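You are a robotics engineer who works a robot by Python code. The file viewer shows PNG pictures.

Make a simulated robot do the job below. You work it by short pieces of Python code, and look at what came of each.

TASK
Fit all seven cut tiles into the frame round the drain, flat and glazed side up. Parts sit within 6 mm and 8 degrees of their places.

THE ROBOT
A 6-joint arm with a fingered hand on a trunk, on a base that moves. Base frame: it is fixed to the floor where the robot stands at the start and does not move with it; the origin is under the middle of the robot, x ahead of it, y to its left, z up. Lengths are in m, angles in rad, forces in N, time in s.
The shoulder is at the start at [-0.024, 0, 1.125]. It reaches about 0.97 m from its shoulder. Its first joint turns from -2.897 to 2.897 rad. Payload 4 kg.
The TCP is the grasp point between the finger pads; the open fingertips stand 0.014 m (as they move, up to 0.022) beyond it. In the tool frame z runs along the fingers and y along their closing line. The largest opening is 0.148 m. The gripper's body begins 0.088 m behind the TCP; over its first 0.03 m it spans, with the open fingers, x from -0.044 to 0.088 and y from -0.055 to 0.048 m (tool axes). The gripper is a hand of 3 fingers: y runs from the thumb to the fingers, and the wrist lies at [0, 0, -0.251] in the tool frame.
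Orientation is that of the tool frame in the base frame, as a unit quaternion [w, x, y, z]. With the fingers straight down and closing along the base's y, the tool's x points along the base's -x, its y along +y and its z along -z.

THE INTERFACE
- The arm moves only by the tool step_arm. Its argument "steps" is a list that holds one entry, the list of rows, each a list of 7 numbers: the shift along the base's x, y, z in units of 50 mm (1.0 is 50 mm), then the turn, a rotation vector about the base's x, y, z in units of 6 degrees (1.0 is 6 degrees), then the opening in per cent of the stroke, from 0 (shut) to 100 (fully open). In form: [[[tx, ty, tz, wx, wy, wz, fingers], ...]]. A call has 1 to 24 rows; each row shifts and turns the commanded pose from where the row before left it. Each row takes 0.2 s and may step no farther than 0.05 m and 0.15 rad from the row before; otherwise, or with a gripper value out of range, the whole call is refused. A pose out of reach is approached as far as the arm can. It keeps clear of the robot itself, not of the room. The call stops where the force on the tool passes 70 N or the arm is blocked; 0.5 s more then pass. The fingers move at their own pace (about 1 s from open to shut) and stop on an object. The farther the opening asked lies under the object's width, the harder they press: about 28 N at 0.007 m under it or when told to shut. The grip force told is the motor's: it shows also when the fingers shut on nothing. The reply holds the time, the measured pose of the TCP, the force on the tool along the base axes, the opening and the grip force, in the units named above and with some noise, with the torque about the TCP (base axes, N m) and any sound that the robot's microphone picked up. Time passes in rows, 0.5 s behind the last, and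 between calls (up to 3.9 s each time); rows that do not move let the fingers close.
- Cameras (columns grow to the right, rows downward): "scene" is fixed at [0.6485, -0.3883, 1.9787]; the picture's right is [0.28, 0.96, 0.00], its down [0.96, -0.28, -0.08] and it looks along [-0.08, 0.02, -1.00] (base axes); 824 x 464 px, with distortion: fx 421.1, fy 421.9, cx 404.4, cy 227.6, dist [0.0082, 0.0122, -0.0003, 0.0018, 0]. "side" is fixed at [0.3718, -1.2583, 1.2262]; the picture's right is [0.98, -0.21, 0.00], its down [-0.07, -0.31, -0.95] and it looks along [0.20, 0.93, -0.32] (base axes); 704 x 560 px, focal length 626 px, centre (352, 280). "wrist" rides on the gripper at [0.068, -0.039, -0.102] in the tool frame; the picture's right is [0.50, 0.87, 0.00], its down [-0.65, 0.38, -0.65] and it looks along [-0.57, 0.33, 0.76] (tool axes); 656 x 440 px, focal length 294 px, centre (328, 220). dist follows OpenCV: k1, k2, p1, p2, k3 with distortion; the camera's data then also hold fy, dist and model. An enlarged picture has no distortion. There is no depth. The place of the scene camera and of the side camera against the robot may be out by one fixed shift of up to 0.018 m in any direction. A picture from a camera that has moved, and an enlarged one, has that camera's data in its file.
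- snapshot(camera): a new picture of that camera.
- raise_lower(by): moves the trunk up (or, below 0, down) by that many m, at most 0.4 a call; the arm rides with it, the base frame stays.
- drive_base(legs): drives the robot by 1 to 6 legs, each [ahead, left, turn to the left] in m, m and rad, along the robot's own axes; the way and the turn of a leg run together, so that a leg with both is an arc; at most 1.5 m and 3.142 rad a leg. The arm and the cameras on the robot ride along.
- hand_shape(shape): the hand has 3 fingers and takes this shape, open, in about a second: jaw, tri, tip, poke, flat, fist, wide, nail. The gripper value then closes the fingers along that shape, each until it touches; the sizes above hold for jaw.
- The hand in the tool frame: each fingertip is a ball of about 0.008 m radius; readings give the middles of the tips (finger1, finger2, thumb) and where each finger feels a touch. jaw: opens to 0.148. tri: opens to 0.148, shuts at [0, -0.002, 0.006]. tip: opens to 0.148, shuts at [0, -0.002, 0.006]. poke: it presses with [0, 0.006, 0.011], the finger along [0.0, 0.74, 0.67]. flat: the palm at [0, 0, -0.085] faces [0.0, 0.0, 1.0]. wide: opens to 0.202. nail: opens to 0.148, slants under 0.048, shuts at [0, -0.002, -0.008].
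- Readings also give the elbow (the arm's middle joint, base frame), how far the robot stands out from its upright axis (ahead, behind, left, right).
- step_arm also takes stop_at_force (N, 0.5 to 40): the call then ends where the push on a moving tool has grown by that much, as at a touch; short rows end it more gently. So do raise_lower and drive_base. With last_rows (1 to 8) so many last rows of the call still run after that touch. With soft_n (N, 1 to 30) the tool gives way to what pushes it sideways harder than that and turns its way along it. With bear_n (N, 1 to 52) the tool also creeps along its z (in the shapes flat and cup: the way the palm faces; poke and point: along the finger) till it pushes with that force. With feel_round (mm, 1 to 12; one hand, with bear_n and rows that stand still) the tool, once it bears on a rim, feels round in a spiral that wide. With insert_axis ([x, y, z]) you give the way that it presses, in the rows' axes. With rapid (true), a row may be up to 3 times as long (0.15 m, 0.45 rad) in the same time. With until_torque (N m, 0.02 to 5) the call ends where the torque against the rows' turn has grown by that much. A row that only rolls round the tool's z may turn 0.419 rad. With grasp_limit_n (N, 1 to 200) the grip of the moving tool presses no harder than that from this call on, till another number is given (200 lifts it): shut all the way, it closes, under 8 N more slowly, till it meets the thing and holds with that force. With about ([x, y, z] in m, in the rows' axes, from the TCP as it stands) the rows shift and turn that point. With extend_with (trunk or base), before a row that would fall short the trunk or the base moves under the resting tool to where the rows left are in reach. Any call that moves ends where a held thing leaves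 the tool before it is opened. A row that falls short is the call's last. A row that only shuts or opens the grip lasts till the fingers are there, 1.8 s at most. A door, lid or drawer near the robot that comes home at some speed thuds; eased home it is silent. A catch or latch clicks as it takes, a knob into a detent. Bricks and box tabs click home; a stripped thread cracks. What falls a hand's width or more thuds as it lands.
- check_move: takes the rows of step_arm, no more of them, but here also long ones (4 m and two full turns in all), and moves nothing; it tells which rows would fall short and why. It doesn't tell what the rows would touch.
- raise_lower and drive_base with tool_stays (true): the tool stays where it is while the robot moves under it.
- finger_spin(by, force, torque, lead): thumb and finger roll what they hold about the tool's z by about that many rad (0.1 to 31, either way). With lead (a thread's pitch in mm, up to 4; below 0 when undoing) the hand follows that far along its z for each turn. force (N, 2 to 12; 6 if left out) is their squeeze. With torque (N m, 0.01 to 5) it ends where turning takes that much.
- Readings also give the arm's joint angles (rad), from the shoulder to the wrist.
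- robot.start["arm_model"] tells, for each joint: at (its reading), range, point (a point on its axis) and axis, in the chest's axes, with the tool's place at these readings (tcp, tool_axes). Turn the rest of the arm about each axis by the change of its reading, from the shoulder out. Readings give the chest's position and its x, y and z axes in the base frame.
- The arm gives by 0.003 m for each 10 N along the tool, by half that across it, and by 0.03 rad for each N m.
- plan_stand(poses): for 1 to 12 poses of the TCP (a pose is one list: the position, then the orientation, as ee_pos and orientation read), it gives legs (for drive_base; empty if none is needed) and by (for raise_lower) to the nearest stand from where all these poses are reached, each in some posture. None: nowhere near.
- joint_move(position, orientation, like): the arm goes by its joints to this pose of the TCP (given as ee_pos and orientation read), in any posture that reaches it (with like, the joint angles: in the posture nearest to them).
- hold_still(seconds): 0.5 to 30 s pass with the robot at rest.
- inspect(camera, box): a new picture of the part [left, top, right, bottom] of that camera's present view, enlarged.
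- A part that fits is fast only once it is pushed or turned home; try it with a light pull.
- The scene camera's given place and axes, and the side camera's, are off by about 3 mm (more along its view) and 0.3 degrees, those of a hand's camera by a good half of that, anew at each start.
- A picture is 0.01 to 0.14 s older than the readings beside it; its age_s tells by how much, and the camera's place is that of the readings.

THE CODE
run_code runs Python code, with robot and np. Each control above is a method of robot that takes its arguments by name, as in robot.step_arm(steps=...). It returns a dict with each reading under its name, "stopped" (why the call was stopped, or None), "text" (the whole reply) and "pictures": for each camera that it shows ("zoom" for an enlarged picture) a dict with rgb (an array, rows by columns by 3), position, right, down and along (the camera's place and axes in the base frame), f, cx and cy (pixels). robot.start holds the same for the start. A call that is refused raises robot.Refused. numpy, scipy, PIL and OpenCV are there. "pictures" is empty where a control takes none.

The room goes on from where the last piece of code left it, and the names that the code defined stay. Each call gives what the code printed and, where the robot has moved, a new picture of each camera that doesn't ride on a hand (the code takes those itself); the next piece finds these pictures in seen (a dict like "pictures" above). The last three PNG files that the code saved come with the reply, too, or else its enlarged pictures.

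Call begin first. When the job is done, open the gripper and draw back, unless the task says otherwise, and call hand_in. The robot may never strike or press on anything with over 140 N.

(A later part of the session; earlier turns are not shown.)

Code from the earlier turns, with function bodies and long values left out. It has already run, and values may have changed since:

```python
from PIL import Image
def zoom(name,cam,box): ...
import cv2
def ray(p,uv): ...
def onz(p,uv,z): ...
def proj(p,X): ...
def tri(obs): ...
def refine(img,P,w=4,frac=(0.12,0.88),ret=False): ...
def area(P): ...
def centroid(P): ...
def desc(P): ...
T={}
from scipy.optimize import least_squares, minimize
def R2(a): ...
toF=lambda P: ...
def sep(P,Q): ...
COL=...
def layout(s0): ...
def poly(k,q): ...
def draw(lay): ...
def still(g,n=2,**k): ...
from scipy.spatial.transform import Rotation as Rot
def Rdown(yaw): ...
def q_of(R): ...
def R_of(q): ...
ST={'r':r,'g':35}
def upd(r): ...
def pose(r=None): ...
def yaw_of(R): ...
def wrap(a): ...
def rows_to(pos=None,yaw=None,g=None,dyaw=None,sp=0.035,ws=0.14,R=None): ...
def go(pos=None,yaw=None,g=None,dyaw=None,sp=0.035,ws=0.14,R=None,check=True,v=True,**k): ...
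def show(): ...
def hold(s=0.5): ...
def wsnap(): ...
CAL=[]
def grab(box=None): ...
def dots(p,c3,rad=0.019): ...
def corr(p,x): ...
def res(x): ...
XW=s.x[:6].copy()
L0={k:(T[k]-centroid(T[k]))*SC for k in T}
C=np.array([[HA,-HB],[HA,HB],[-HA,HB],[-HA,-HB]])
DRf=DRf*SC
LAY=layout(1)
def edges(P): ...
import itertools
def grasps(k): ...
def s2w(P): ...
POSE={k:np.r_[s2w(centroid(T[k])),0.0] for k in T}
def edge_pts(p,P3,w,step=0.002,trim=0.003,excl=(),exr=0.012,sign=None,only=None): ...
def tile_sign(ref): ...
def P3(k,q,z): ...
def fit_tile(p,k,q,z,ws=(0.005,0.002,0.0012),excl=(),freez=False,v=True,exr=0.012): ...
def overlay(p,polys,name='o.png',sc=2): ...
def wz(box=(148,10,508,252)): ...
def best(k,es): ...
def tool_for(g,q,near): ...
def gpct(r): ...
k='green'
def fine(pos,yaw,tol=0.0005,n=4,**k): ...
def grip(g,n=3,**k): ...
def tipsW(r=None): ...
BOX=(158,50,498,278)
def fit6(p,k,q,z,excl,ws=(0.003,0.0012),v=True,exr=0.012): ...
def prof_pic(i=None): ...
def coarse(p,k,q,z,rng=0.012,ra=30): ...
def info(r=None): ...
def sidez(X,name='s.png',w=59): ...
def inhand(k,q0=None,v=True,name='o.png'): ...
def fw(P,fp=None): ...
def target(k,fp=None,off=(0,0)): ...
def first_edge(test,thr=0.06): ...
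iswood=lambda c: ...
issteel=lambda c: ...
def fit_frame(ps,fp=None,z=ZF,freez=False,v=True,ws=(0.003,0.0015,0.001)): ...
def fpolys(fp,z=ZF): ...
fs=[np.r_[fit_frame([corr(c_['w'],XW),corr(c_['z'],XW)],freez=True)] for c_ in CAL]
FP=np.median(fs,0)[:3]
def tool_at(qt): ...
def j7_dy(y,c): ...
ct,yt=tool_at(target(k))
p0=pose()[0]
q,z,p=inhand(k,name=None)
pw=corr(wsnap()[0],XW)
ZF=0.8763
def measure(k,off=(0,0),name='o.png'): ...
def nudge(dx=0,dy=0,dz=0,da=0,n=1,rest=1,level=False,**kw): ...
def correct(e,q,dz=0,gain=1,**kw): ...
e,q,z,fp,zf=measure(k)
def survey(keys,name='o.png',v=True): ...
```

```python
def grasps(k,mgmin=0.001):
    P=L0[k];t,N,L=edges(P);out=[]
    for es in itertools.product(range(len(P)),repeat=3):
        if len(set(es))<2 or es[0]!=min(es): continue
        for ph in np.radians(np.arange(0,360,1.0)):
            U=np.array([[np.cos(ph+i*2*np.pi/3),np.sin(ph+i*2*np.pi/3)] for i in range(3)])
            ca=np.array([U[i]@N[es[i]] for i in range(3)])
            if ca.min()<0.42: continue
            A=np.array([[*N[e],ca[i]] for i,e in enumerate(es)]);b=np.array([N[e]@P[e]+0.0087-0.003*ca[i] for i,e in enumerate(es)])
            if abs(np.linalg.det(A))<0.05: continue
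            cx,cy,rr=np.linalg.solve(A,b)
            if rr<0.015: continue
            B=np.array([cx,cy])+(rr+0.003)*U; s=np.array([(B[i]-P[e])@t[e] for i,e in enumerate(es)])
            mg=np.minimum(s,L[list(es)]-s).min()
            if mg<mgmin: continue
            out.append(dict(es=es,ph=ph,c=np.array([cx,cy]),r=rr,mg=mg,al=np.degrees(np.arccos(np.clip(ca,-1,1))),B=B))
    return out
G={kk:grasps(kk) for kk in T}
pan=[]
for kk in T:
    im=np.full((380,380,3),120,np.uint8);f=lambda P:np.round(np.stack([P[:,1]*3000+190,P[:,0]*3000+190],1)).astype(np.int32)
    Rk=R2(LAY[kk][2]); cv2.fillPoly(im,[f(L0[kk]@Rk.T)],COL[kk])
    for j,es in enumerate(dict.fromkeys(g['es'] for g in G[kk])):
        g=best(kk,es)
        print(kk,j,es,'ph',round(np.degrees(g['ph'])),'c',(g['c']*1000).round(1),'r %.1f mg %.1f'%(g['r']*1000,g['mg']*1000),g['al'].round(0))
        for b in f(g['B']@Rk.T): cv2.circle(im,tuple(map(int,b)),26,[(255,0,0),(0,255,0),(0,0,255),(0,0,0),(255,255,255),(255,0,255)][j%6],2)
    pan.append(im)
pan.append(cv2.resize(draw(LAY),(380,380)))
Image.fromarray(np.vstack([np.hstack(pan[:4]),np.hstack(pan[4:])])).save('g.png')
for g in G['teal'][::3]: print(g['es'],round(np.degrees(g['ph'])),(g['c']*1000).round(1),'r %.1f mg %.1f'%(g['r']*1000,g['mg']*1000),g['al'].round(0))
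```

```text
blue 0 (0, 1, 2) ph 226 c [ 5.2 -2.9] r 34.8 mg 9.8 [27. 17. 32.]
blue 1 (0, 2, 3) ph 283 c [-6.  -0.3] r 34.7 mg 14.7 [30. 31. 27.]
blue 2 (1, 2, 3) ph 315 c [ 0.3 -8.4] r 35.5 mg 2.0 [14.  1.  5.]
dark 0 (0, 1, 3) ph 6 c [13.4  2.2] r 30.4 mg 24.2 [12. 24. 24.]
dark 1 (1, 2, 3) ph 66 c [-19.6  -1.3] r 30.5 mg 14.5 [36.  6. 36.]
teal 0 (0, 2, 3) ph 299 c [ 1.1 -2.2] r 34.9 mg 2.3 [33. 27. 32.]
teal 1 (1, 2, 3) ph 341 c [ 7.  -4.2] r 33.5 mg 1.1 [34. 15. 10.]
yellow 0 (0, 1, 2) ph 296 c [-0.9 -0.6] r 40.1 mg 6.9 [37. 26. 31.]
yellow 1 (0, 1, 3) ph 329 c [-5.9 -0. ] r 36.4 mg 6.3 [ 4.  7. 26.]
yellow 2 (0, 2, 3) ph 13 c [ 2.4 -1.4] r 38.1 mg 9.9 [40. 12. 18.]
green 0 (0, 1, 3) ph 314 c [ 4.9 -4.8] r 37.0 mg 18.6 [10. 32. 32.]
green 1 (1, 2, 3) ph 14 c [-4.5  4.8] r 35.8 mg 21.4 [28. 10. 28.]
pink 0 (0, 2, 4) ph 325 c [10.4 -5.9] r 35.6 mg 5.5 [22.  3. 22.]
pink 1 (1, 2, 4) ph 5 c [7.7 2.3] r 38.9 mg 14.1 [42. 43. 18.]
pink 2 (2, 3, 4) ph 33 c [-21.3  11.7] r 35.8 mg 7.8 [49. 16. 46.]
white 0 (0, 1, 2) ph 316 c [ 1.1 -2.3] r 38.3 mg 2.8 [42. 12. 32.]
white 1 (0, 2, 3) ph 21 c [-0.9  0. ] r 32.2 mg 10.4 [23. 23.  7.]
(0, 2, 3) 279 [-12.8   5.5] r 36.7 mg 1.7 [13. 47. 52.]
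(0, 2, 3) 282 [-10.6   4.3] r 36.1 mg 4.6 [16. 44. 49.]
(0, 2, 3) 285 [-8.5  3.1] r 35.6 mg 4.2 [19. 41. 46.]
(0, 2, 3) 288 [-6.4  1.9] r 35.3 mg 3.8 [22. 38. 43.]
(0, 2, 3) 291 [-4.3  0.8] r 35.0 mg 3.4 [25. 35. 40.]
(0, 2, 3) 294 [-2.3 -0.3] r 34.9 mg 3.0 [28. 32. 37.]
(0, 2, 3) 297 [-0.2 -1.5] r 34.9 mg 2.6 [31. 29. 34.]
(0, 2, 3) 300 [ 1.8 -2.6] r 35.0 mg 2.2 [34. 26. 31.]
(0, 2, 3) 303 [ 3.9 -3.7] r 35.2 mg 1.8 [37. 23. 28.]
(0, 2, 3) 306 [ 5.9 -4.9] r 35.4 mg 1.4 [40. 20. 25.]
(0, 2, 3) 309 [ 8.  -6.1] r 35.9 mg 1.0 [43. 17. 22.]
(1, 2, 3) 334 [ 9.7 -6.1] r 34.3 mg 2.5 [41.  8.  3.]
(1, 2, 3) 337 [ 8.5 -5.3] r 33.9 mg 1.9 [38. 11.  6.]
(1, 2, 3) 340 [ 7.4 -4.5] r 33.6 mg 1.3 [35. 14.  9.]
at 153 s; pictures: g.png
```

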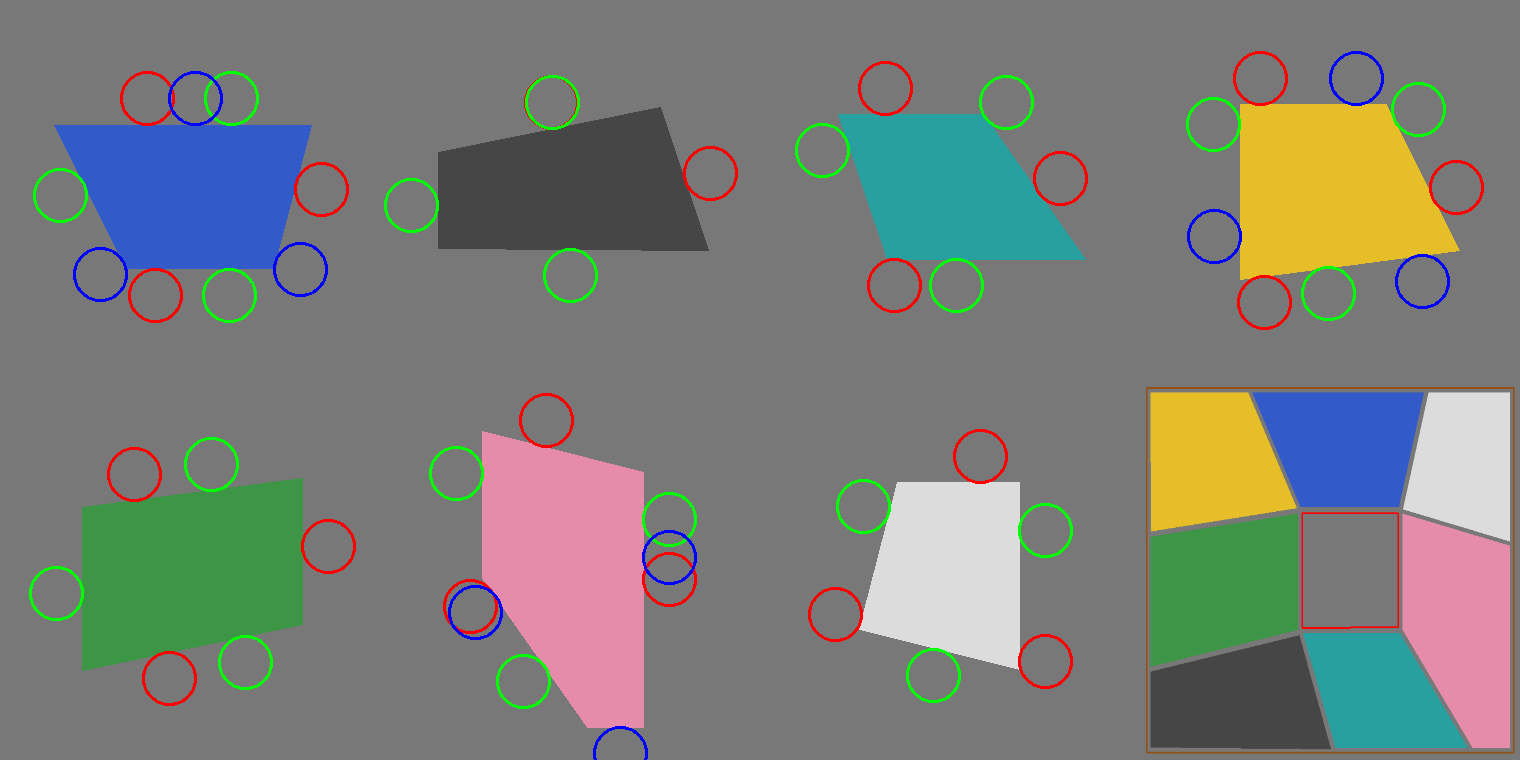

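```python
from scipy.optimize import brentq
def closest(P,X):
    t,N,L=edges(P); s=np.clip(((X-P)*t).sum(1),0,L); Q=P+t*s[:,None]; d=np.linalg.norm(X-Q,axis=1); i=d.argmin()
    ins=(((X-P)*N).sum(1)<0).all(); return (-d[i] if ins else d[i]),Q[i],i,min(s[i],L[i]-s[i])
def contacts(P,c,ph):
    out=[]
    for i in range(3):
        u=np.array([np.cos(ph+i*2*np.pi/3),np.sin(ph+i*2*np.pi/3)])
        rr=brentq(lambda r:closest(P,c+u*r)[0]-0.0087,0,0.12,xtol=1e-6); _,Q,e,mg=closest(P,c+u*rr); n=(c+u*rr-Q)/0.0087
        out.append((rr-0.003,np.degrees(np.arctan2(u[0]*n[1]-u[1]*n[0],u@n)),e,mg,Q))
    return out
def centre(P,ph,c0=(0,0)):
    s=least_squares(lambda c:np.diff([o[0] for o in contacts(P,c/1000,ph)])*1000,np.array(c0)*1000.,diff_step=None,x_scale=1,max_nfev=30,jac=lambda c:np.stack([(np.diff([o[0] for o in contacts(P,(c+d)/1000,ph)])-np.diff([o[0] for o in contacts(P,(c-d)/1000,ph)]))*1000/0.4 for d in np.eye(2)*0.2],1))
    return s.x/1000,s.cost
GG={}
for kk in ['teal','blue','yellow','pink']:
    P=L0[kk]; c=np.zeros(2); GG[kk]={}
    for a in range(0,120,5):
        c,cost=centre(P,np.radians(a),c if np.linalg.norm(c)<0.015 else (0,0)); o=contacts(P,c,np.radians(a))
        if cost>0.01: continue
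        GG[kk][a]=dict(ph=np.radians(a),c=c,r=o[0][0])
        if max(abs(x[1]) for x in o)<40: print(kk,a,(c*1000).round(1),'r %.1f'%(o[0][0]*1000),'al',[round(x[1]) for x in o],'edge',[int(x[2]) for x in o],'mg',[round(x[3]*1000,1) for x in o])
```

```text
teal 0 [0.1 0.9] r 33.9 al [15, -34, -12] edge [1, 2, 0] mg [np.float64(23.6), np.float64(24.5), np.float64(0.0)]
teal 5 [-1.7  2.4] r 34.5 al [10, -39, -11] edge [1, 2, 0] mg [np.float64(18.7), np.float64(19.6), np.float64(0.0)]
teal 55 [-1.6 -0.7] r 34.9 al [31, 36, -29] edge [2, 3, 0] mg [np.float64(2.8), np.float64(21.8), np.float64(20.7)]
teal 60 [ 1.8 -2.6] r 35.0 al [26, 31, -34] edge [2, 3, 0] mg [np.float64(2.2), np.float64(27.9), np.float64(14.4)]
teal 65 [ 5.2 -4.5] r 35.3 al [21, 26, -39] edge [2, 3, 0] mg [np.float64(1.5), np.float64(24.9), np.float64(7.9)]
teal 75 [11.4 -7.8] r 36.4 al [11, 16, -21] edge [2, 3, 0] mg [np.float64(1.4), np.float64(13.0), np.float64(0.0)]
teal 80 [12.3 -8.2] r 36.2 al [6, 11, 0] edge [2, 3, 0] mg [np.float64(3.9), np.float64(8.8), np.float64(0.0)]
teal 85 [12.3 -8. ] r 35.8 al [1, 6, 19] edge [2, 3, 0] mg [np.float64(7.3), np.float64(5.6), np.float64(0.0)]
teal 100 [ 7.4 -4.5] r 33.6 al [-14, -9, 35] edge [2, 3, 1] mg [np.float64(22.0), np.float64(1.3), np.float64(8.8)]
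teal 105 [ 5.5 -3.2] r 33.3 al [-19, -14, 30] edge [2, 3, 1] mg [np.float64(26.9), np.float64(0.3), np.float64(13.4)]
teal 110 [ 3.7 -1.9] r 33.2 al [-24, -14, 25] edge [2, 0, 1] mg [np.float64(31.7), np.float64(0.0), np.float64(18.0)]
teal 115 [ 1.9 -0.5] r 33.4 al [-29, -13, 20] edge [2, 0, 1] mg [np.float64(29.3), np.float64(0.0), np.float64(22.6)]
blue 35 [-9.   3.4] r 35.1 al [39, 35, -22] edge [2, 3, 0] mg [np.float64(26.1), np.float64(13.0), np.float64(23.2)]
blue 40 [-7.1  1. ] r 34.8 al [34, 30, -27] edge [2, 3, 0] mg [np.float64(26.4), np.float64(18.6), np.float64(17.9)]
blue 45 [-5.2 -1.2] r 34.7 al [29, 25, -32] edge [2, 3, 0] mg [np.float64(26.8), np.float64(24.1), np.float64(12.5)]
blue 50 [-3.3 -3.5] r 35.0 al [24, 20, -37] edge [2, 3, 0] mg [np.float64(27.2), np.float64(23.9), np.float64(7.2)]
blue 60 [ 0.2 -7.8] r 36.0 al [14, 10, -25] edge [2, 3, 0] mg [np.float64(28.6), np.float64(12.9), np.float64(0.0)]
blue 65 [ 0.8 -8.6] r 36.0 al [9, 5, -7] edge [2, 3, 0] mg [np.float64(31.2), np.float64(8.6), np.float64(0.0)]
blue 70 [ 0.8 -8.8] r 35.8 al [4, 0, 10] edge [2, 3, 0] mg [np.float64(34.6), np.float64(5.1), np.float64(0.0)]
blue 75 [ 0.3 -8.4] r 35.5 al [-1, -5, 14] edge [2, 3, 1] mg [np.float64(38.5), np.float64(2.1), np.float64(2.0)]
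blue 80 [-0.2 -8. ] r 35.5 al [-6, -5, 9] edge [2, 3, 1] mg [np.float64(42.4), np.float64(0.0), np.float64(5.4)]
blue 85 [-0.3 -7.5] r 35.5 al [-11, 8, 4] edge [2, 3, 1] mg [np.float64(39.5), np.float64(0.0), np.float64(9.2)]
blue 90 [ 0.1 -6.7] r 35.5 al [-16, 23, -1] edge [2, 3, 1] mg [np.float64(36.5), np.float64(0.0), np.float64(13.4)]
blue 95 [ 1.4 -5.6] r 35.1 al [-21, 38, -6] edge [2, 0, 1] mg [np.float64(34.3), np.float64(0.6), np.float64(18.3)]
blue 100 [ 3.1 -4.4] r 34.8 al [-26, 33, -11] edge [2, 0, 1] mg [np.float64(32.8), np.float64(4.8), np.float64(23.5)]
blue 105 [ 4.9 -3.2] r 34.7 al [-31, 28, -16] edge [2, 0, 1] mg [np.float64(31.2), np.float64(9.0), np.float64(21.0)]
blue 110 [ 6.6 -2. ] r 35.0 al [-36, 23, -21] edge [2, 0, 1] mg [np.float64(29.6), np.float64(13.1), np.float64(15.8)]
yellow 0 [-0.7  1.4] r 36.7 al [-27, 25, -5] edge [0, 2, 3] mg [np.float64(20.6), np.float64(1.1), np.float64(27.5)]
yellow 5 [0.5 0.3] r 37.0 al [-32, 20, -10] edge [0, 2, 3] mg [np.float64(17.9), np.float64(4.4), np.float64(22.5)]
yellow 10 [ 1.7 -0.8] r 37.6 al [-37, 15, -15] edge [0, 2, 3] mg [np.float64(15.1), np.float64(7.8), np.float64(17.3)]
yellow 55 [-0.3 -0.4] r 40.1 al [27, -30, 38] edge [1, 2, 0] mg [np.float64(17.9), np.float64(8.1), np.float64(7.0)]
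yellow 60 [-3.5 -1.6] r 40.3 al [22, -35, 33] edge [1, 2, 0] mg [np.float64(24.2), np.float64(2.1), np.float64(7.5)]
yellow 65 [-6.1 -2.5] r 40.3 al [17, -18, 28] edge [1, 2, 0] mg [np.float64(24.0), np.float64(0.0), np.float64(8.7)]
yellow 70 [-7.3 -2.6] r 39.7 al [12, 1, 23] edge [1, 2, 0] mg [np.float64(19.0), np.float64(0.0), np.float64(11.7)]
yellow 75 [-7.7 -2.3] r 38.8 al [7, 19, 18] edge [1, 3, 0] mg [np.float64(14.8), np.float64(0.0), np.float64(15.6)]
yellow 80 [-7.3 -1.6] r 37.8 al [2, 35, 13] edge [1, 3, 0] mg [np.float64(11.5), np.float64(0.2), np.float64(20.1)]
yellow 85 [-6.5 -0.7] r 36.9 al [-3, 30, 8] edge [1, 3, 0] mg [np.float64(8.6), np.float64(3.8), np.float64(24.9)]
yellow 90 [-5.8  0.1] r 36.3 al [-8, 25, 3] edge [1, 3, 0] mg [np.float64(5.8), np.float64(7.2), np.float64(29.4)]
yellow 95 [-5.1  0.9] r 36.1 al [-13, 20, -2] edge [1, 3, 0] mg [np.float64(3.1), np.float64(10.6), np.float64(33.9)]
yellow 100 [-4.4  1.7] r 36.1 al [-18, 15, -7] edge [1, 3, 0] mg [np.float64(0.4), np.float64(14.0), np.float64(35.3)]
yellow 105 [-3.6  2.4] r 36.3 al [-8, 10, -12] edge [1, 3, 0] mg [np.float64(0.0), np.float64(17.5), np.float64(31.0)]
yellow 110 [-2.8  2.5] r 36.5 al [3, 5, -17] edge [1, 3, 0] mg [np.float64(0.0), np.float64(21.5), np.float64(27.1)]
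yellow 115 [-1.8  2.3] r 36.7 al [16, 0, -22] edge [1, 3, 0] mg [np.float64(0.0), np.float64(25.9), np.float64(23.5)]
pink 20 [-12.5  13.6] r 38.0 al [27, -39, -33] edge [1, 3, 4] mg [np.float64(2.8), np.float64(0.0), np.float64(29.0)]
pink 25 [-15.2  13.4] r 38.2 al [37, -8, -38] edge [2, 3, 4] mg [np.float64(0.0), np.float64(0.4), np.float64(27.7)]
pink 70 [ 4.1 -5.5] r 36.8 al [12, 37, -7] edge [2, 4, 0] mg [np.float64(1.5), np.float64(34.9), np.float64(20.8)]
pink 75 [ 6.2 -5.7] r 36.1 al [7, 32, -12] edge [2, 4, 0] mg [np.float64(2.8), np.float64(39.8), np.float64(25.8)]
pink 80 [ 8.3 -5.8] r 35.7 al [2, 27, -17] edge [2, 4, 0] mg [np.float64(4.2), np.float64(40.4), np.float64(24.6)]
pink 85 [10.4 -5.9] r 35.6 al [-3, 22, -22] edge [2, 4, 0] mg [np.float64(5.5), np.float64(35.7), np.float64(19.8)]
pink 90 [12.4 -6.1] r 35.7 al [-8, 17, -27] edge [2, 4, 0] mg [np.float64(6.8), np.float64(30.9), np.float64(15.0)]
pink 95 [14.5 -6.2] r 36.2 al [-13, 12, -32] edge [2, 4, 0] mg [np.float64(8.1), np.float64(26.1), np.float64(10.1)]
pink 100 [16.7 -6.4] r 37.0 al [-18, 7, -37] edge [2, 4, 0] mg [np.float64(9.5), np.float64(21.2), np.float64(5.1)]
pink 110 [20.2 -6.1] r 39.3 al [-28, -3, -14] edge [2, 4, 0] mg [np.float64(13.6), np.float64(11.7), np.float64(0.0)]
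pink 115 [19.5 -4.9] r 40.1 al [-33, -8, 14] edge [2, 4, 0] mg [np.float64(18.1), np.float64(9.3), np.float64(0.0)]
at 153 s; pictures: none, as the robot has not moved
```

```python
def camR(p): return np.stack([p['right'],p['down'],p['along']],1)
ex=[]
for c_ in CAL:
    p0,R0=pose(c_['r']); ex.append(np.r_[R0.T@(c_['w']['position']-p0),Rot.from_matrix(R0.T@camR(c_['w'])).as_rotvec()]); print(ex[-1], c_['z']['position']-c_['w']['position'])
ex=np.array(ex); EXT=ex.mean(0); print(EXT,ex.std(0))
def from_tcp(p,r=None):
    p0,R0=pose(r); q=dict(p); q['position']=p0+R0@EXT[:3]; q['right'],q['down'],q['along']=(R0@Rot.from_rotvec(EXT[3:]).as_matrix()).T; return q
fs2=[np.r_[fit_frame([corr(from_tcp(c_['w'],c_['r']),XW),corr(from_tcp(c_['z'],c_['r']),XW)],freez=True,v=False)] for c_ in CAL]
print(np.array(fs2)); print(np.median(fs2,0),np.std(fs2,0))
```

```text
[ 0.0684 -0.0406 -0.1046 -0.6452 -0.3729  0.9993] [0. 0. 0.]
[ 0.0685 -0.039  -0.1035 -0.6426 -0.3733  0.9999] [0. 0. 0.]
[ 0.0679 -0.0402 -0.1005 -0.645  -0.3723  1.0007] [0. 0. 0.]
[ 0.0665 -0.0376 -0.102  -0.646  -0.3729  1.0002] [0. 0. 0.]
[ 0.0686 -0.0385 -0.1013 -0.6449 -0.3717  1.004 ] [0. 0. 0.]
[ 0.0686 -0.0375 -0.1012 -0.6431 -0.3738  1.0013] [0. 0. 0.]
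[ 0.0671 -0.0378 -0.0997 -0.6466 -0.3693  1.0024] [0. 0. 0.]
[ 0.0664 -0.0379 -0.101  -0.6446 -0.3726  0.9999] [0. 0. 0.]
[ 0.0678 -0.0395 -0.1026 -0.6444 -0.369   0.9984] [0. 0. 0.]
[ 0.0678 -0.0387 -0.1018 -0.6447 -0.372   1.0007] [0.0008 0.0011 0.0014 0.0012 0.0016 0.0016]
[[ 0.5251 -0.5848 -0.0642  0.8749]
 [ 0.5257 -0.5853 -0.0609  0.8758]
 [ 0.5267 -0.5847 -0.0613  0.8767]
 [ 0.5256 -0.5842 -0.0584  0.8764]
 [ 0.5259 -0.5856 -0.0622  0.8766]
 [ 0.526  -0.5858 -0.0635  0.8772]
 [ 0.527  -0.5859 -0.063   0.8775]
 [ 0.5254 -0.5845 -0.0652  0.8766]
 [ 0.5253 -0.585  -0.0688  0.8757]]
[ 0.5257 -0.585  -0.063   0.8766] [0.0006 0.0006 0.0028 0.0007]
at 153 s; pictures: none, as the robot has not moved
```

```python
def wz(box=(148,10,508,252)): return corr(from_tcp(robot.inspect(camera='wrist',box=list(box))['pictures']['zoom']),XW)
def wsnap():
    w=robot.snapshot(camera='wrist'); return from_tcp(w['pictures']['wrist']),w
FP=np.array([0.5259,-0.5855,-0.062]); ZF=0.8765; ZT=0.8692
def mk(k,deg):
    c,_=centre(L0[k],np.radians(deg)); o=contacts(L0[k],c,np.radians(deg)); print(k,deg,c*1000,[(round(x[0]*1000,1),round(x[1]),round(float(x[3])*1000,1)) for x in o]); return dict(ph=np.radians(deg),c=c,r=o[0][0])
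def hover(k,g,near,zup=0.96,open_=0.006):
    c,y=tool_for(g,POSE[k],np.radians(near)); p0=pose()[0]
    if p0[2]<zup-0.003: go([p0[0],p0[1],zup],v=False)
    go([c[0],c[1],zup],dyaw=j7_dy(y,c),g=float(gpct(g['r']+open_)),v=False); go([c[0],c[1],0.925],yaw=y,sp=0.02); hold()
    p=wz(); q=coarse(p,k,POSE[k],ZT,ra=12); q,z=fit_tile(p,k,q,ZT,freez=True); POSE[k]=q; overlay(p,[P3(k,q,z)])
def align(k,g,zz=0.888):
    c,y=tool_for(g,POSE[k],yaw_of(pose()[1])); go([c[0],c[1],zz],yaw=y,sp=0.012,v=False); hold()
    for i in range(4):
        p=wz(BOX); q,z=fit_tile(p,k,POSE[k],ZT,freez=True,excl=tipsW(),v=False); POSE[k]=q
        p0,R0=pose(); c,y=tool_for(g,q,yaw_of(R0)); e=c-p0[:2]; da=wrap(y-yaw_of(R0)); print('  align',(e*1000).round(1),'%.2f'%np.degrees(da),'top below tcp %.1f'%((p0[2]-z)*1000),'tilt',np.degrees(R0[:2,2]).round(2))
        if np.abs(e).max()<0.0008 and abs(da)<0.012 or i==3: break
        nudge(e[0]*0.9,e[1]*0.9,0,da,rest=2)
    overlay(p,[P3(k,q,z)]); return p0[2]-z
k='teal'; g=mk(k,112); hover(k,g,-38,open_=0.005); h=align(k,g,0.892); sidez(pose()[0]-[0,0,0.01],w=70)
```

```text
teal 112 [ 2.9838 -1.3272] [(33.3, -26, 32.2), (33.3, -14, 0.0), (33.3, 23, 19.8)]
[ 0.735  -0.5968  0.9246] yaw -38.43 tilt [ 0.22 -0.08] F [-0.2, -0.2, 0.1] w 0.0612 0.1 J [ 0.02  0.75  0.    1.28  0.    0.98 -0.92]
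teal fit [ 0.7285 -0.5932] 0.01 deg z 0.8703 edges [(10, -0.02), (16, 0.01), (30, -0.0), (27, 0.0)] mad 0.03
  align [-0.1 -0.9] -0.11 top below tcp 21.9 tilt [-0.36  0.  ]
  align [0.2 0.1] -0.10 top below tcp 22.0 tilt [-0.36  0.  ]
at 163 s; pictures: scene, side, o.png, s.png
```

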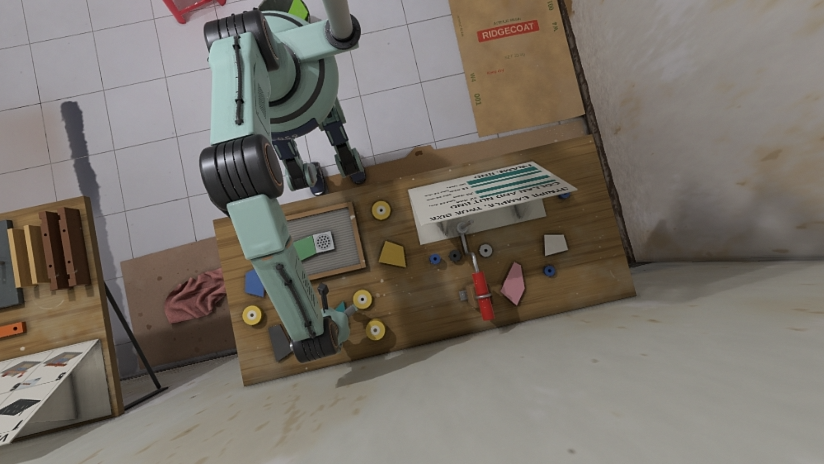

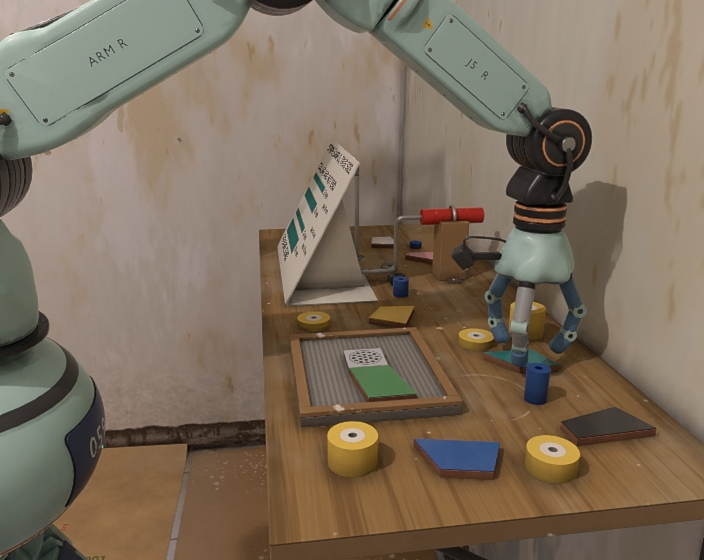

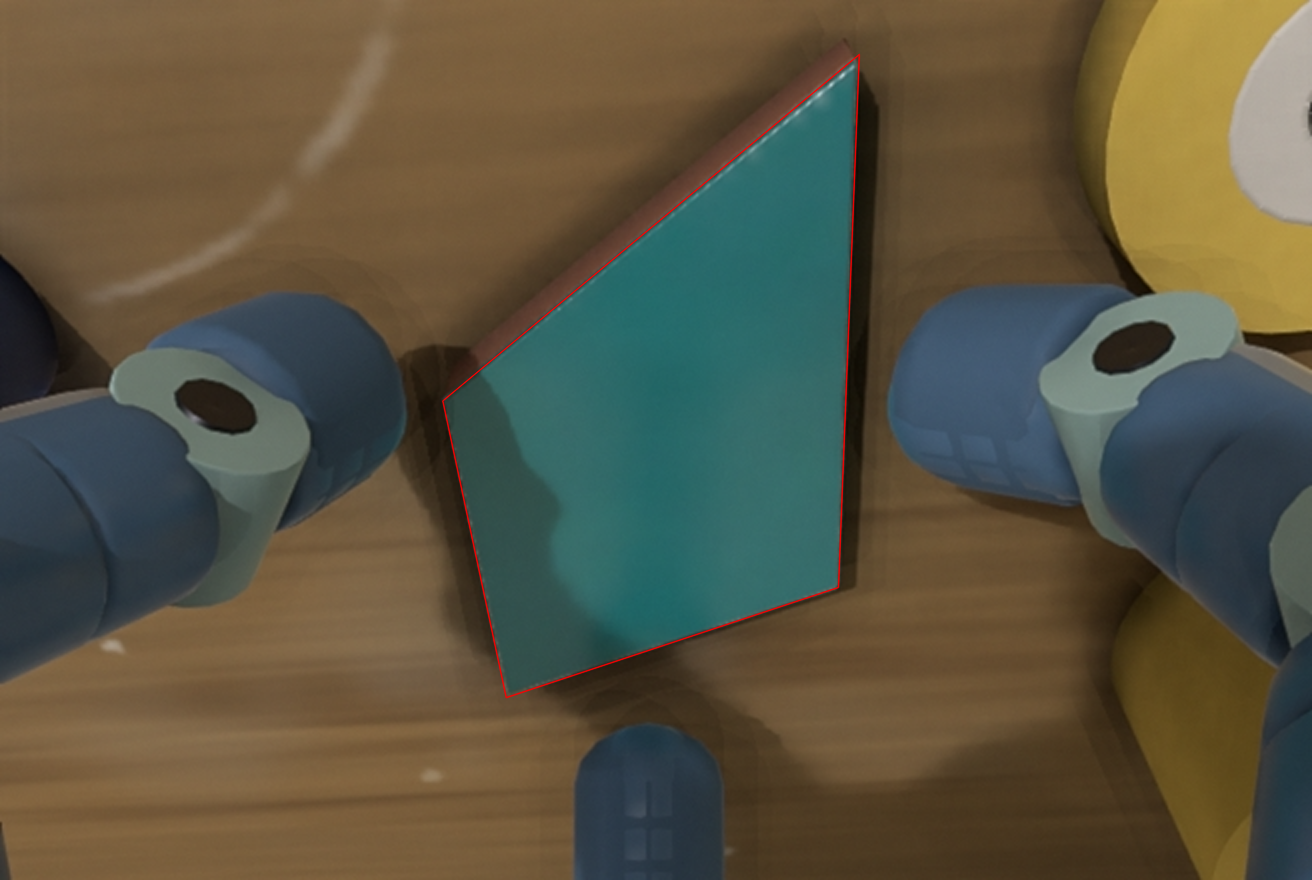

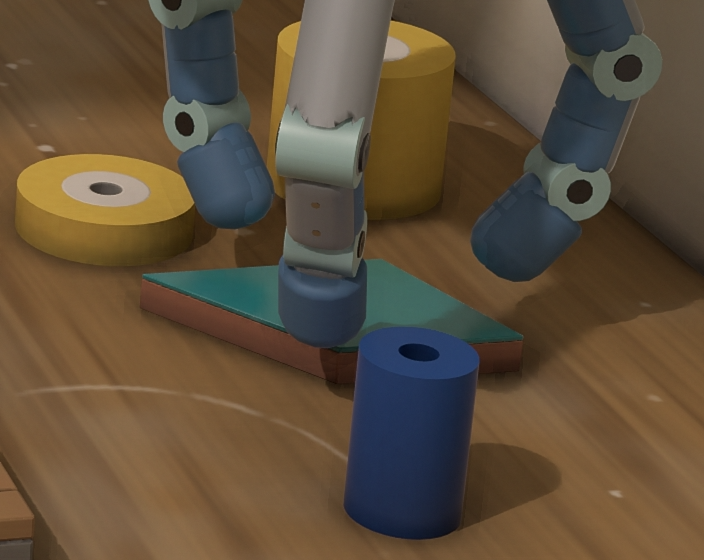

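```python
def seat(h,F=4.0):
    nudge(dz=-(h-0.008),n=4,rest=0,level=True,stop_at_force=3)
    if ST['r']['stopped']: info(); raise RuntimeError('early touch')
    nudge(dz=-0.008,n=6,rest=0,stop_at_force=3); r=nudge(rest=2); info()
    for i in range(5):
        if r['mean force'][2]>F: break
        r=nudge(dz=-0.001,rest=2); info()
def close_lift(k,g,lim=6):
    gg=float(gpct(g['r'])-9); grip(gg,4,grasp_limit_n=lim); info()
    ST['rel']=None; inhand(k,POSE[k],name=None)
    nudge(dz=0.004,n=2,rest=0); nudge(dz=0.008,n=2,rest=2); info()
    if not ST['r']['stopped']: inhand(k)
seat(h); close_lift(k,g); sidez(pose()[0]-[0,0,0.005])
```

```text
[ 0.7308 -0.5942  0.8755] tilt [ 0.2 -0.2] F [-0.39, -0.01, 0.51] w 0.0624 0.1 r [39.2 38.2 37.5] tz [5.  5.6 4.9] touch z [] 
[ 0.7306 -0.5939  0.8754] tilt [0.1 0.1] F [0.25, 1.01, 1.84] w 0.0619 0.1 r [37.8 38.2 37.5] tz [5.9 5.6 4.9] touch z [15.0, None, None] 
[ 0.7296 -0.5945  0.8749] tilt [0.3 0.4] F [0.13, 1.14, 4.17] w 0.0619 0.1 r [37.8 37.2 37.5] tz [5.9 5.7 4.9] touch z [14.8, 14.9, None] 
[ 0.7297 -0.5947  0.8748] tilt [0.3 0.3] F [0.24, 0.51, 4.09] w 0.0523 6.4 r [32.  33.9 33.2] tz [4.7 4.9 5.5] touch z [8.7, 8.2, 4.4] 
teal flat fit [ 0.7257 -0.5943] 1.35 z 0.8703 | 6dof [ 0.7284 -0.5935  0.8638] yaw,tilt [ 0.3   1.05 -7.7 ] mad 0.02 [ 0 17 39 44]
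  in hand [-3.37 -2.15] 39.27 top below tcp 4.49
[ 0.7299 -0.5955  0.8858] tilt [0.2 0.2] F [-0.32, -0.25, -0.73] w 0.0517 6.0 r [32.5 33.  33.8] tz [6.2 5.7 5.4] touch z [6.0, 5.9, 5.8] 
teal flat fit [ 0.7258 -0.5956] 1.14 z 0.8808 | 6dof [ 0.7284 -0.5947  0.8744] yaw,tilt [ 0.02  0.29 -7.96] mad 0.02 [ 0 17 40 44]
  in hand [-3.2  -2.56] 39.06 top below tcp 4.98
at 171 s; pictures: scene, side, o.png, s.png
```

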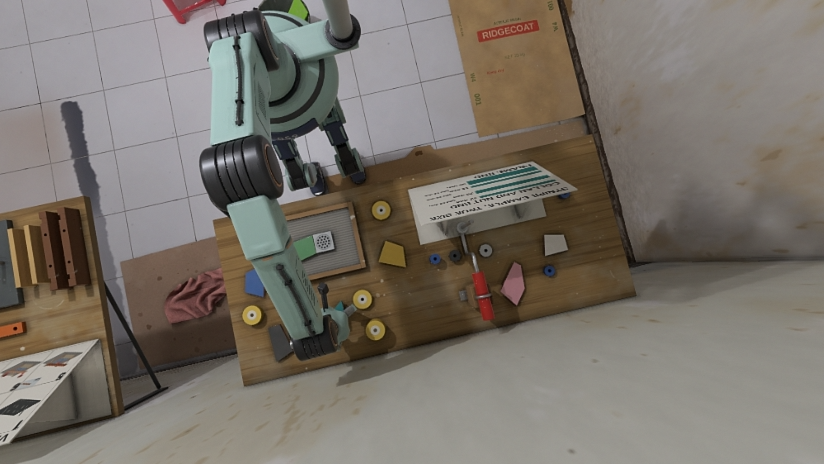

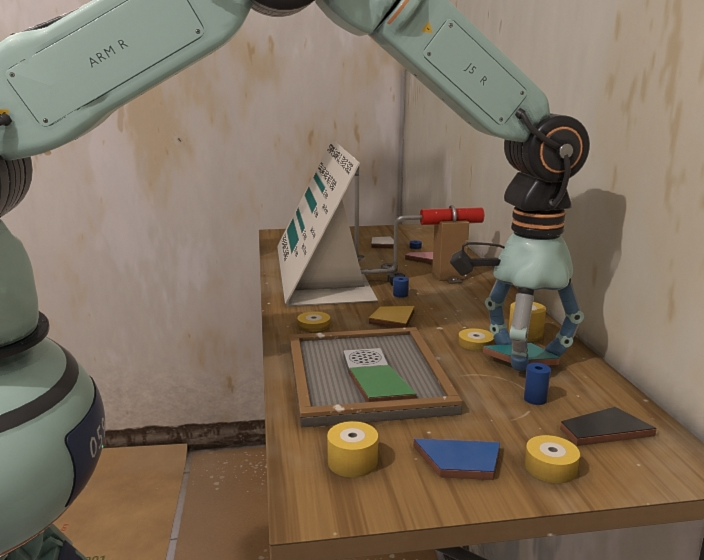

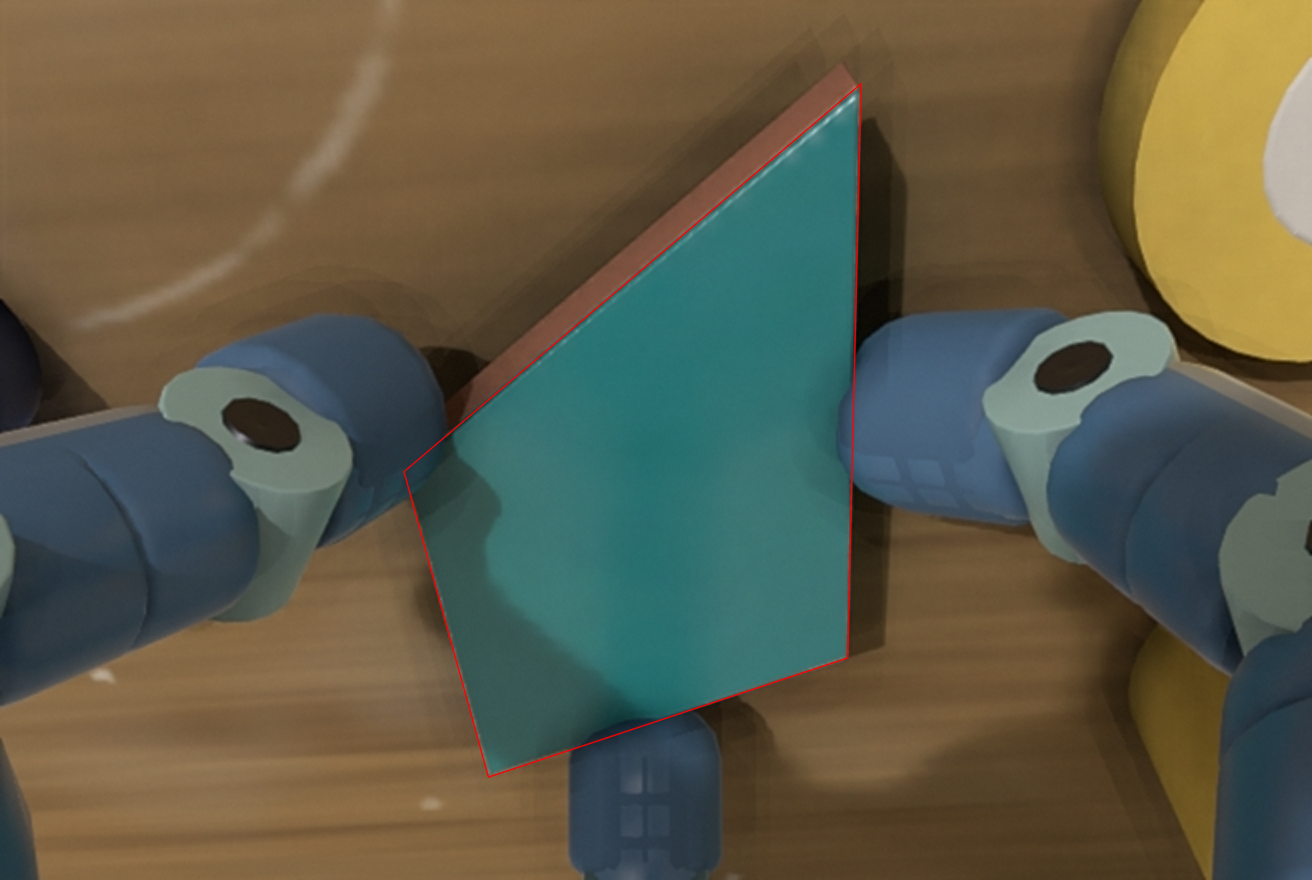

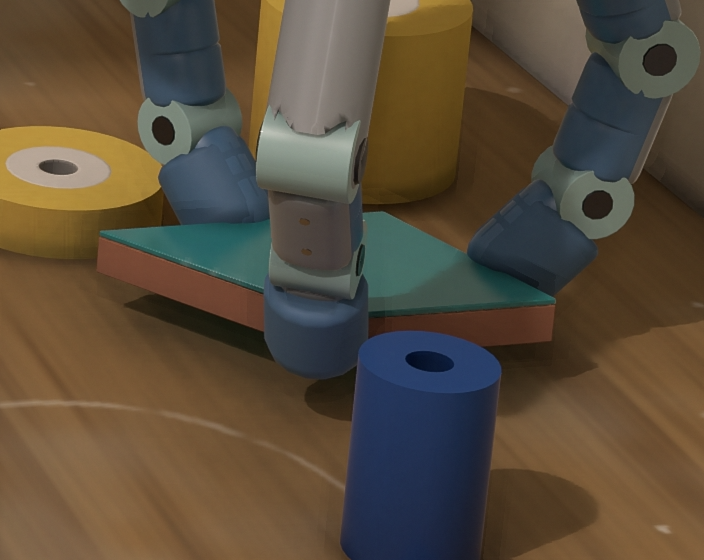

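```python
def carry(k,via=None,zc=0.922,off=(0,0)):
    ct,yt=tool_at(target(k,off=off)); p0=pose()[0]; dy=j7_dy(yt,ct); print('to',ct,'turn',np.degrees(dy).round(1))
    if p0[2]<zc-0.003:
        if go([p0[0],p0[1],zc],sp=0.008,v=False)['stopped']: raise RuntimeError('stop')
    if via is not None:
        if go([via[0],via[1],zc],sp=0.02,v=False)['stopped']: raise RuntimeError('stop')
    if go([ct[0],ct[1],min(zc,0.92)],dyaw=j7_dy(yt,ct),sp=0.02,ws=0.12,v=False)['stopped']: raise RuntimeError('stop')
    nudge(dz=0.9015-pose()[0][2],n=3,level=True,rest=2); info()
def servo(k,off=(0,0),n=4,tol=0.0006):
    for i in range(n):
        e,q,z,fp,zf=measure(k,off)
        if np.abs(e[:2]).max()<tol and abs(e[2])<0.008: break
        if np.abs(e[:2]).max()>0.008: raise RuntimeError('large error')
        if i<n-1: correct(e,q,gain=0.85,rest=2)
    return e,q,z,fp,zf
def lower(k,off=(0,0)):
    nudge(dz=-0.014,n=10,rest=0,stop_at_force=1.5); info()
    out=measure(k,off); sidez(pose()[0]-[0,0,0.005]); return out
carry(k); servo(k); e,q,z,fp,zf=lower(k)
```

```text
to [ 0.5791 -0.5691] turn -91.0
[ 0.5793 -0.5678  0.9017] tilt [0.3 0.5] F [-0.39, 0.31, -0.84] w 0.0529 6.2 r [33.3 32.6 33.8] tz [4.8 5.5 5.4] touch z [5.1, 5.0, 4.8] 
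  in hand [-3.43 -2.54] 39.20 top below tcp 5.31
frame [ 0.5252 -0.5845] -3.56 z 0.8763 [(20, 0.1), (18, -0.1), (72, 0.0), (29, 0.6), (23, -1.3), None, (11, 0.1), (44, 0.3)] mad 0.29
  to go mm [-1.06 -0.45] deg -0.11 tile bottom over bed 16.1
  in hand [-3.43 -2.54] 39.19 top below tcp 5.33
frame [ 0.5255 -0.585 ] -3.70 z 0.8762 [(20, 0.0), (17, -0.0), (82, -0.0), (31, 0.7), None, None, (11, 0.2), (44, 0.1)] mad 0.19
  to go mm [ 0.  -0.2] deg -0.25 tile bottom over bed 15.7
[ 0.5781 -0.5692  0.8916] tilt [0.3 0.5] F [-0.1, 0.0, 0.7] w 0.0525 6.3 r [31.2 32.6 33.8] tz [5.9 5.5 5.4] touch z [10.5, 5.3, 5.4] stopped in row 8: the force on the tool changed by as much as was asked; the commanded pose now lies on the row's line, as far along as the tool got
  in hand [-3.48 -2.77] 39.36 top below tcp 4.98
frame [ 0.5248 -0.5855] -3.53 z 0.8753 [(20, 0.2), (17, -0.1), (85, -0.1), (30, 0.6), (38, -0.7), None, (16, -0.0), (44, 0.2)] mad 0.27
  to go mm [-0.08 -0.19] deg -0.25 tile bottom over bed 7.3
at 179 s; pictures: scene, side, o.png, s.png
```

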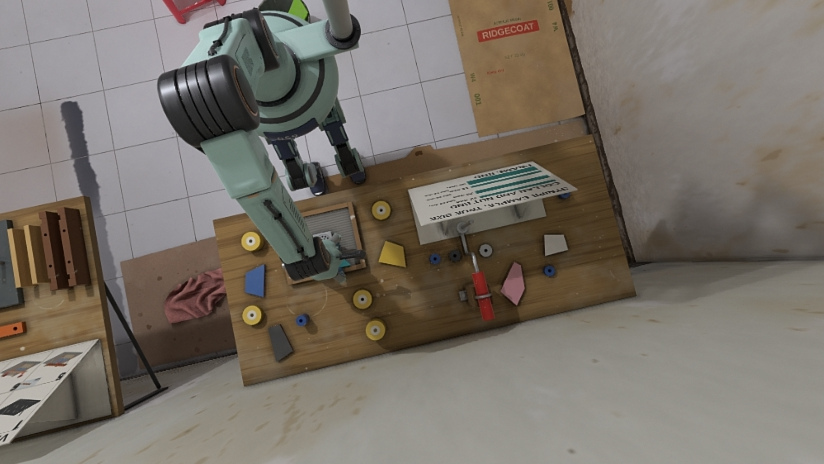

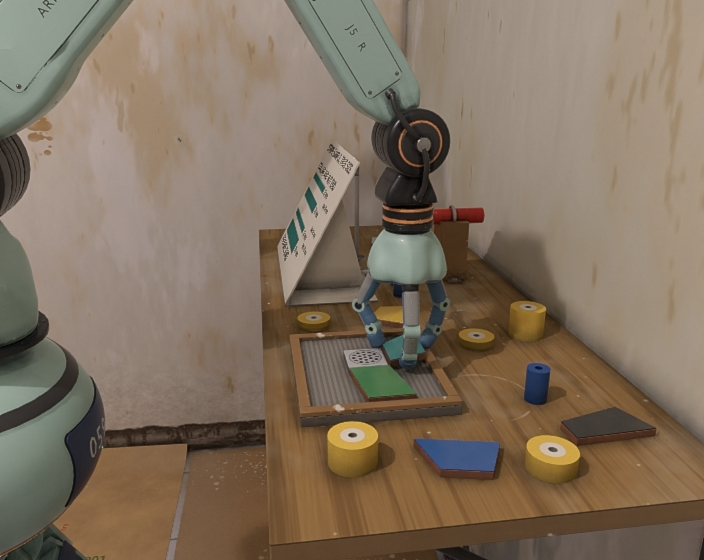

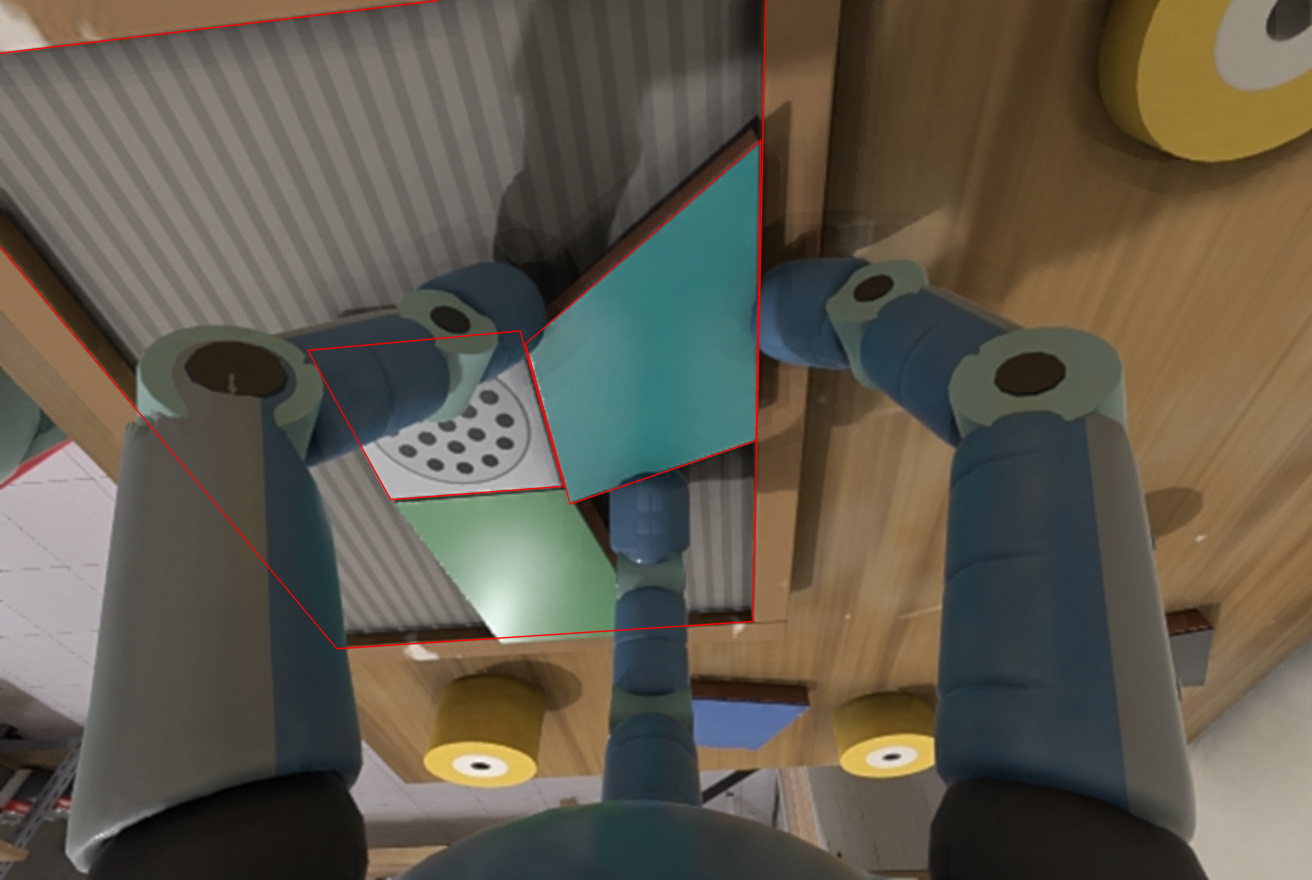

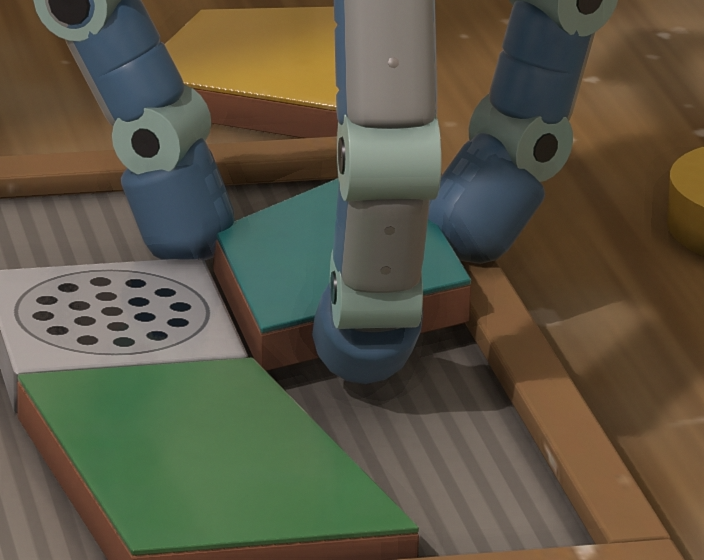

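```python
def release(keys,dw=0.012):
    w=ST['r']['gripper_width']; grip(float((w+dw)/0.148*100),3); info(); print([l for l in ST['r']['text'].split('\n') if 'sound' in l or 'heard' in l])
    nudge(dz=0.04,n=4); o=survey(keys); sidez(np.r_[FP[:2],0.88],w=95); return o
release(['green','teal'])
```

```text
[ 0.5785 -0.569   0.8911] tilt [0.3 0.5] F [-0.12, -0.09, 0.7] w 0.0664 0.1 r [42.5 40.8 39.6] tz [5.6 6.  6.2] touch z [14.4, None, None] 
[]
frame [ 0.5254 -0.5859] -3.40 z 0.8750 [(91, 0.1), (28, -0.3), (171, 0.0), (62, -0.1), (42, -0.3), (10, 0.0), None, (44, 0.3)] mad 0.22
  green off mm [0.1  1.84] deg 0.40 free z over drain 1.6
  teal off mm [-0.5 -0.1] deg 0.56 free z over drain 3.0
at 182 s; pictures: scene, side, o.png, s.png
```

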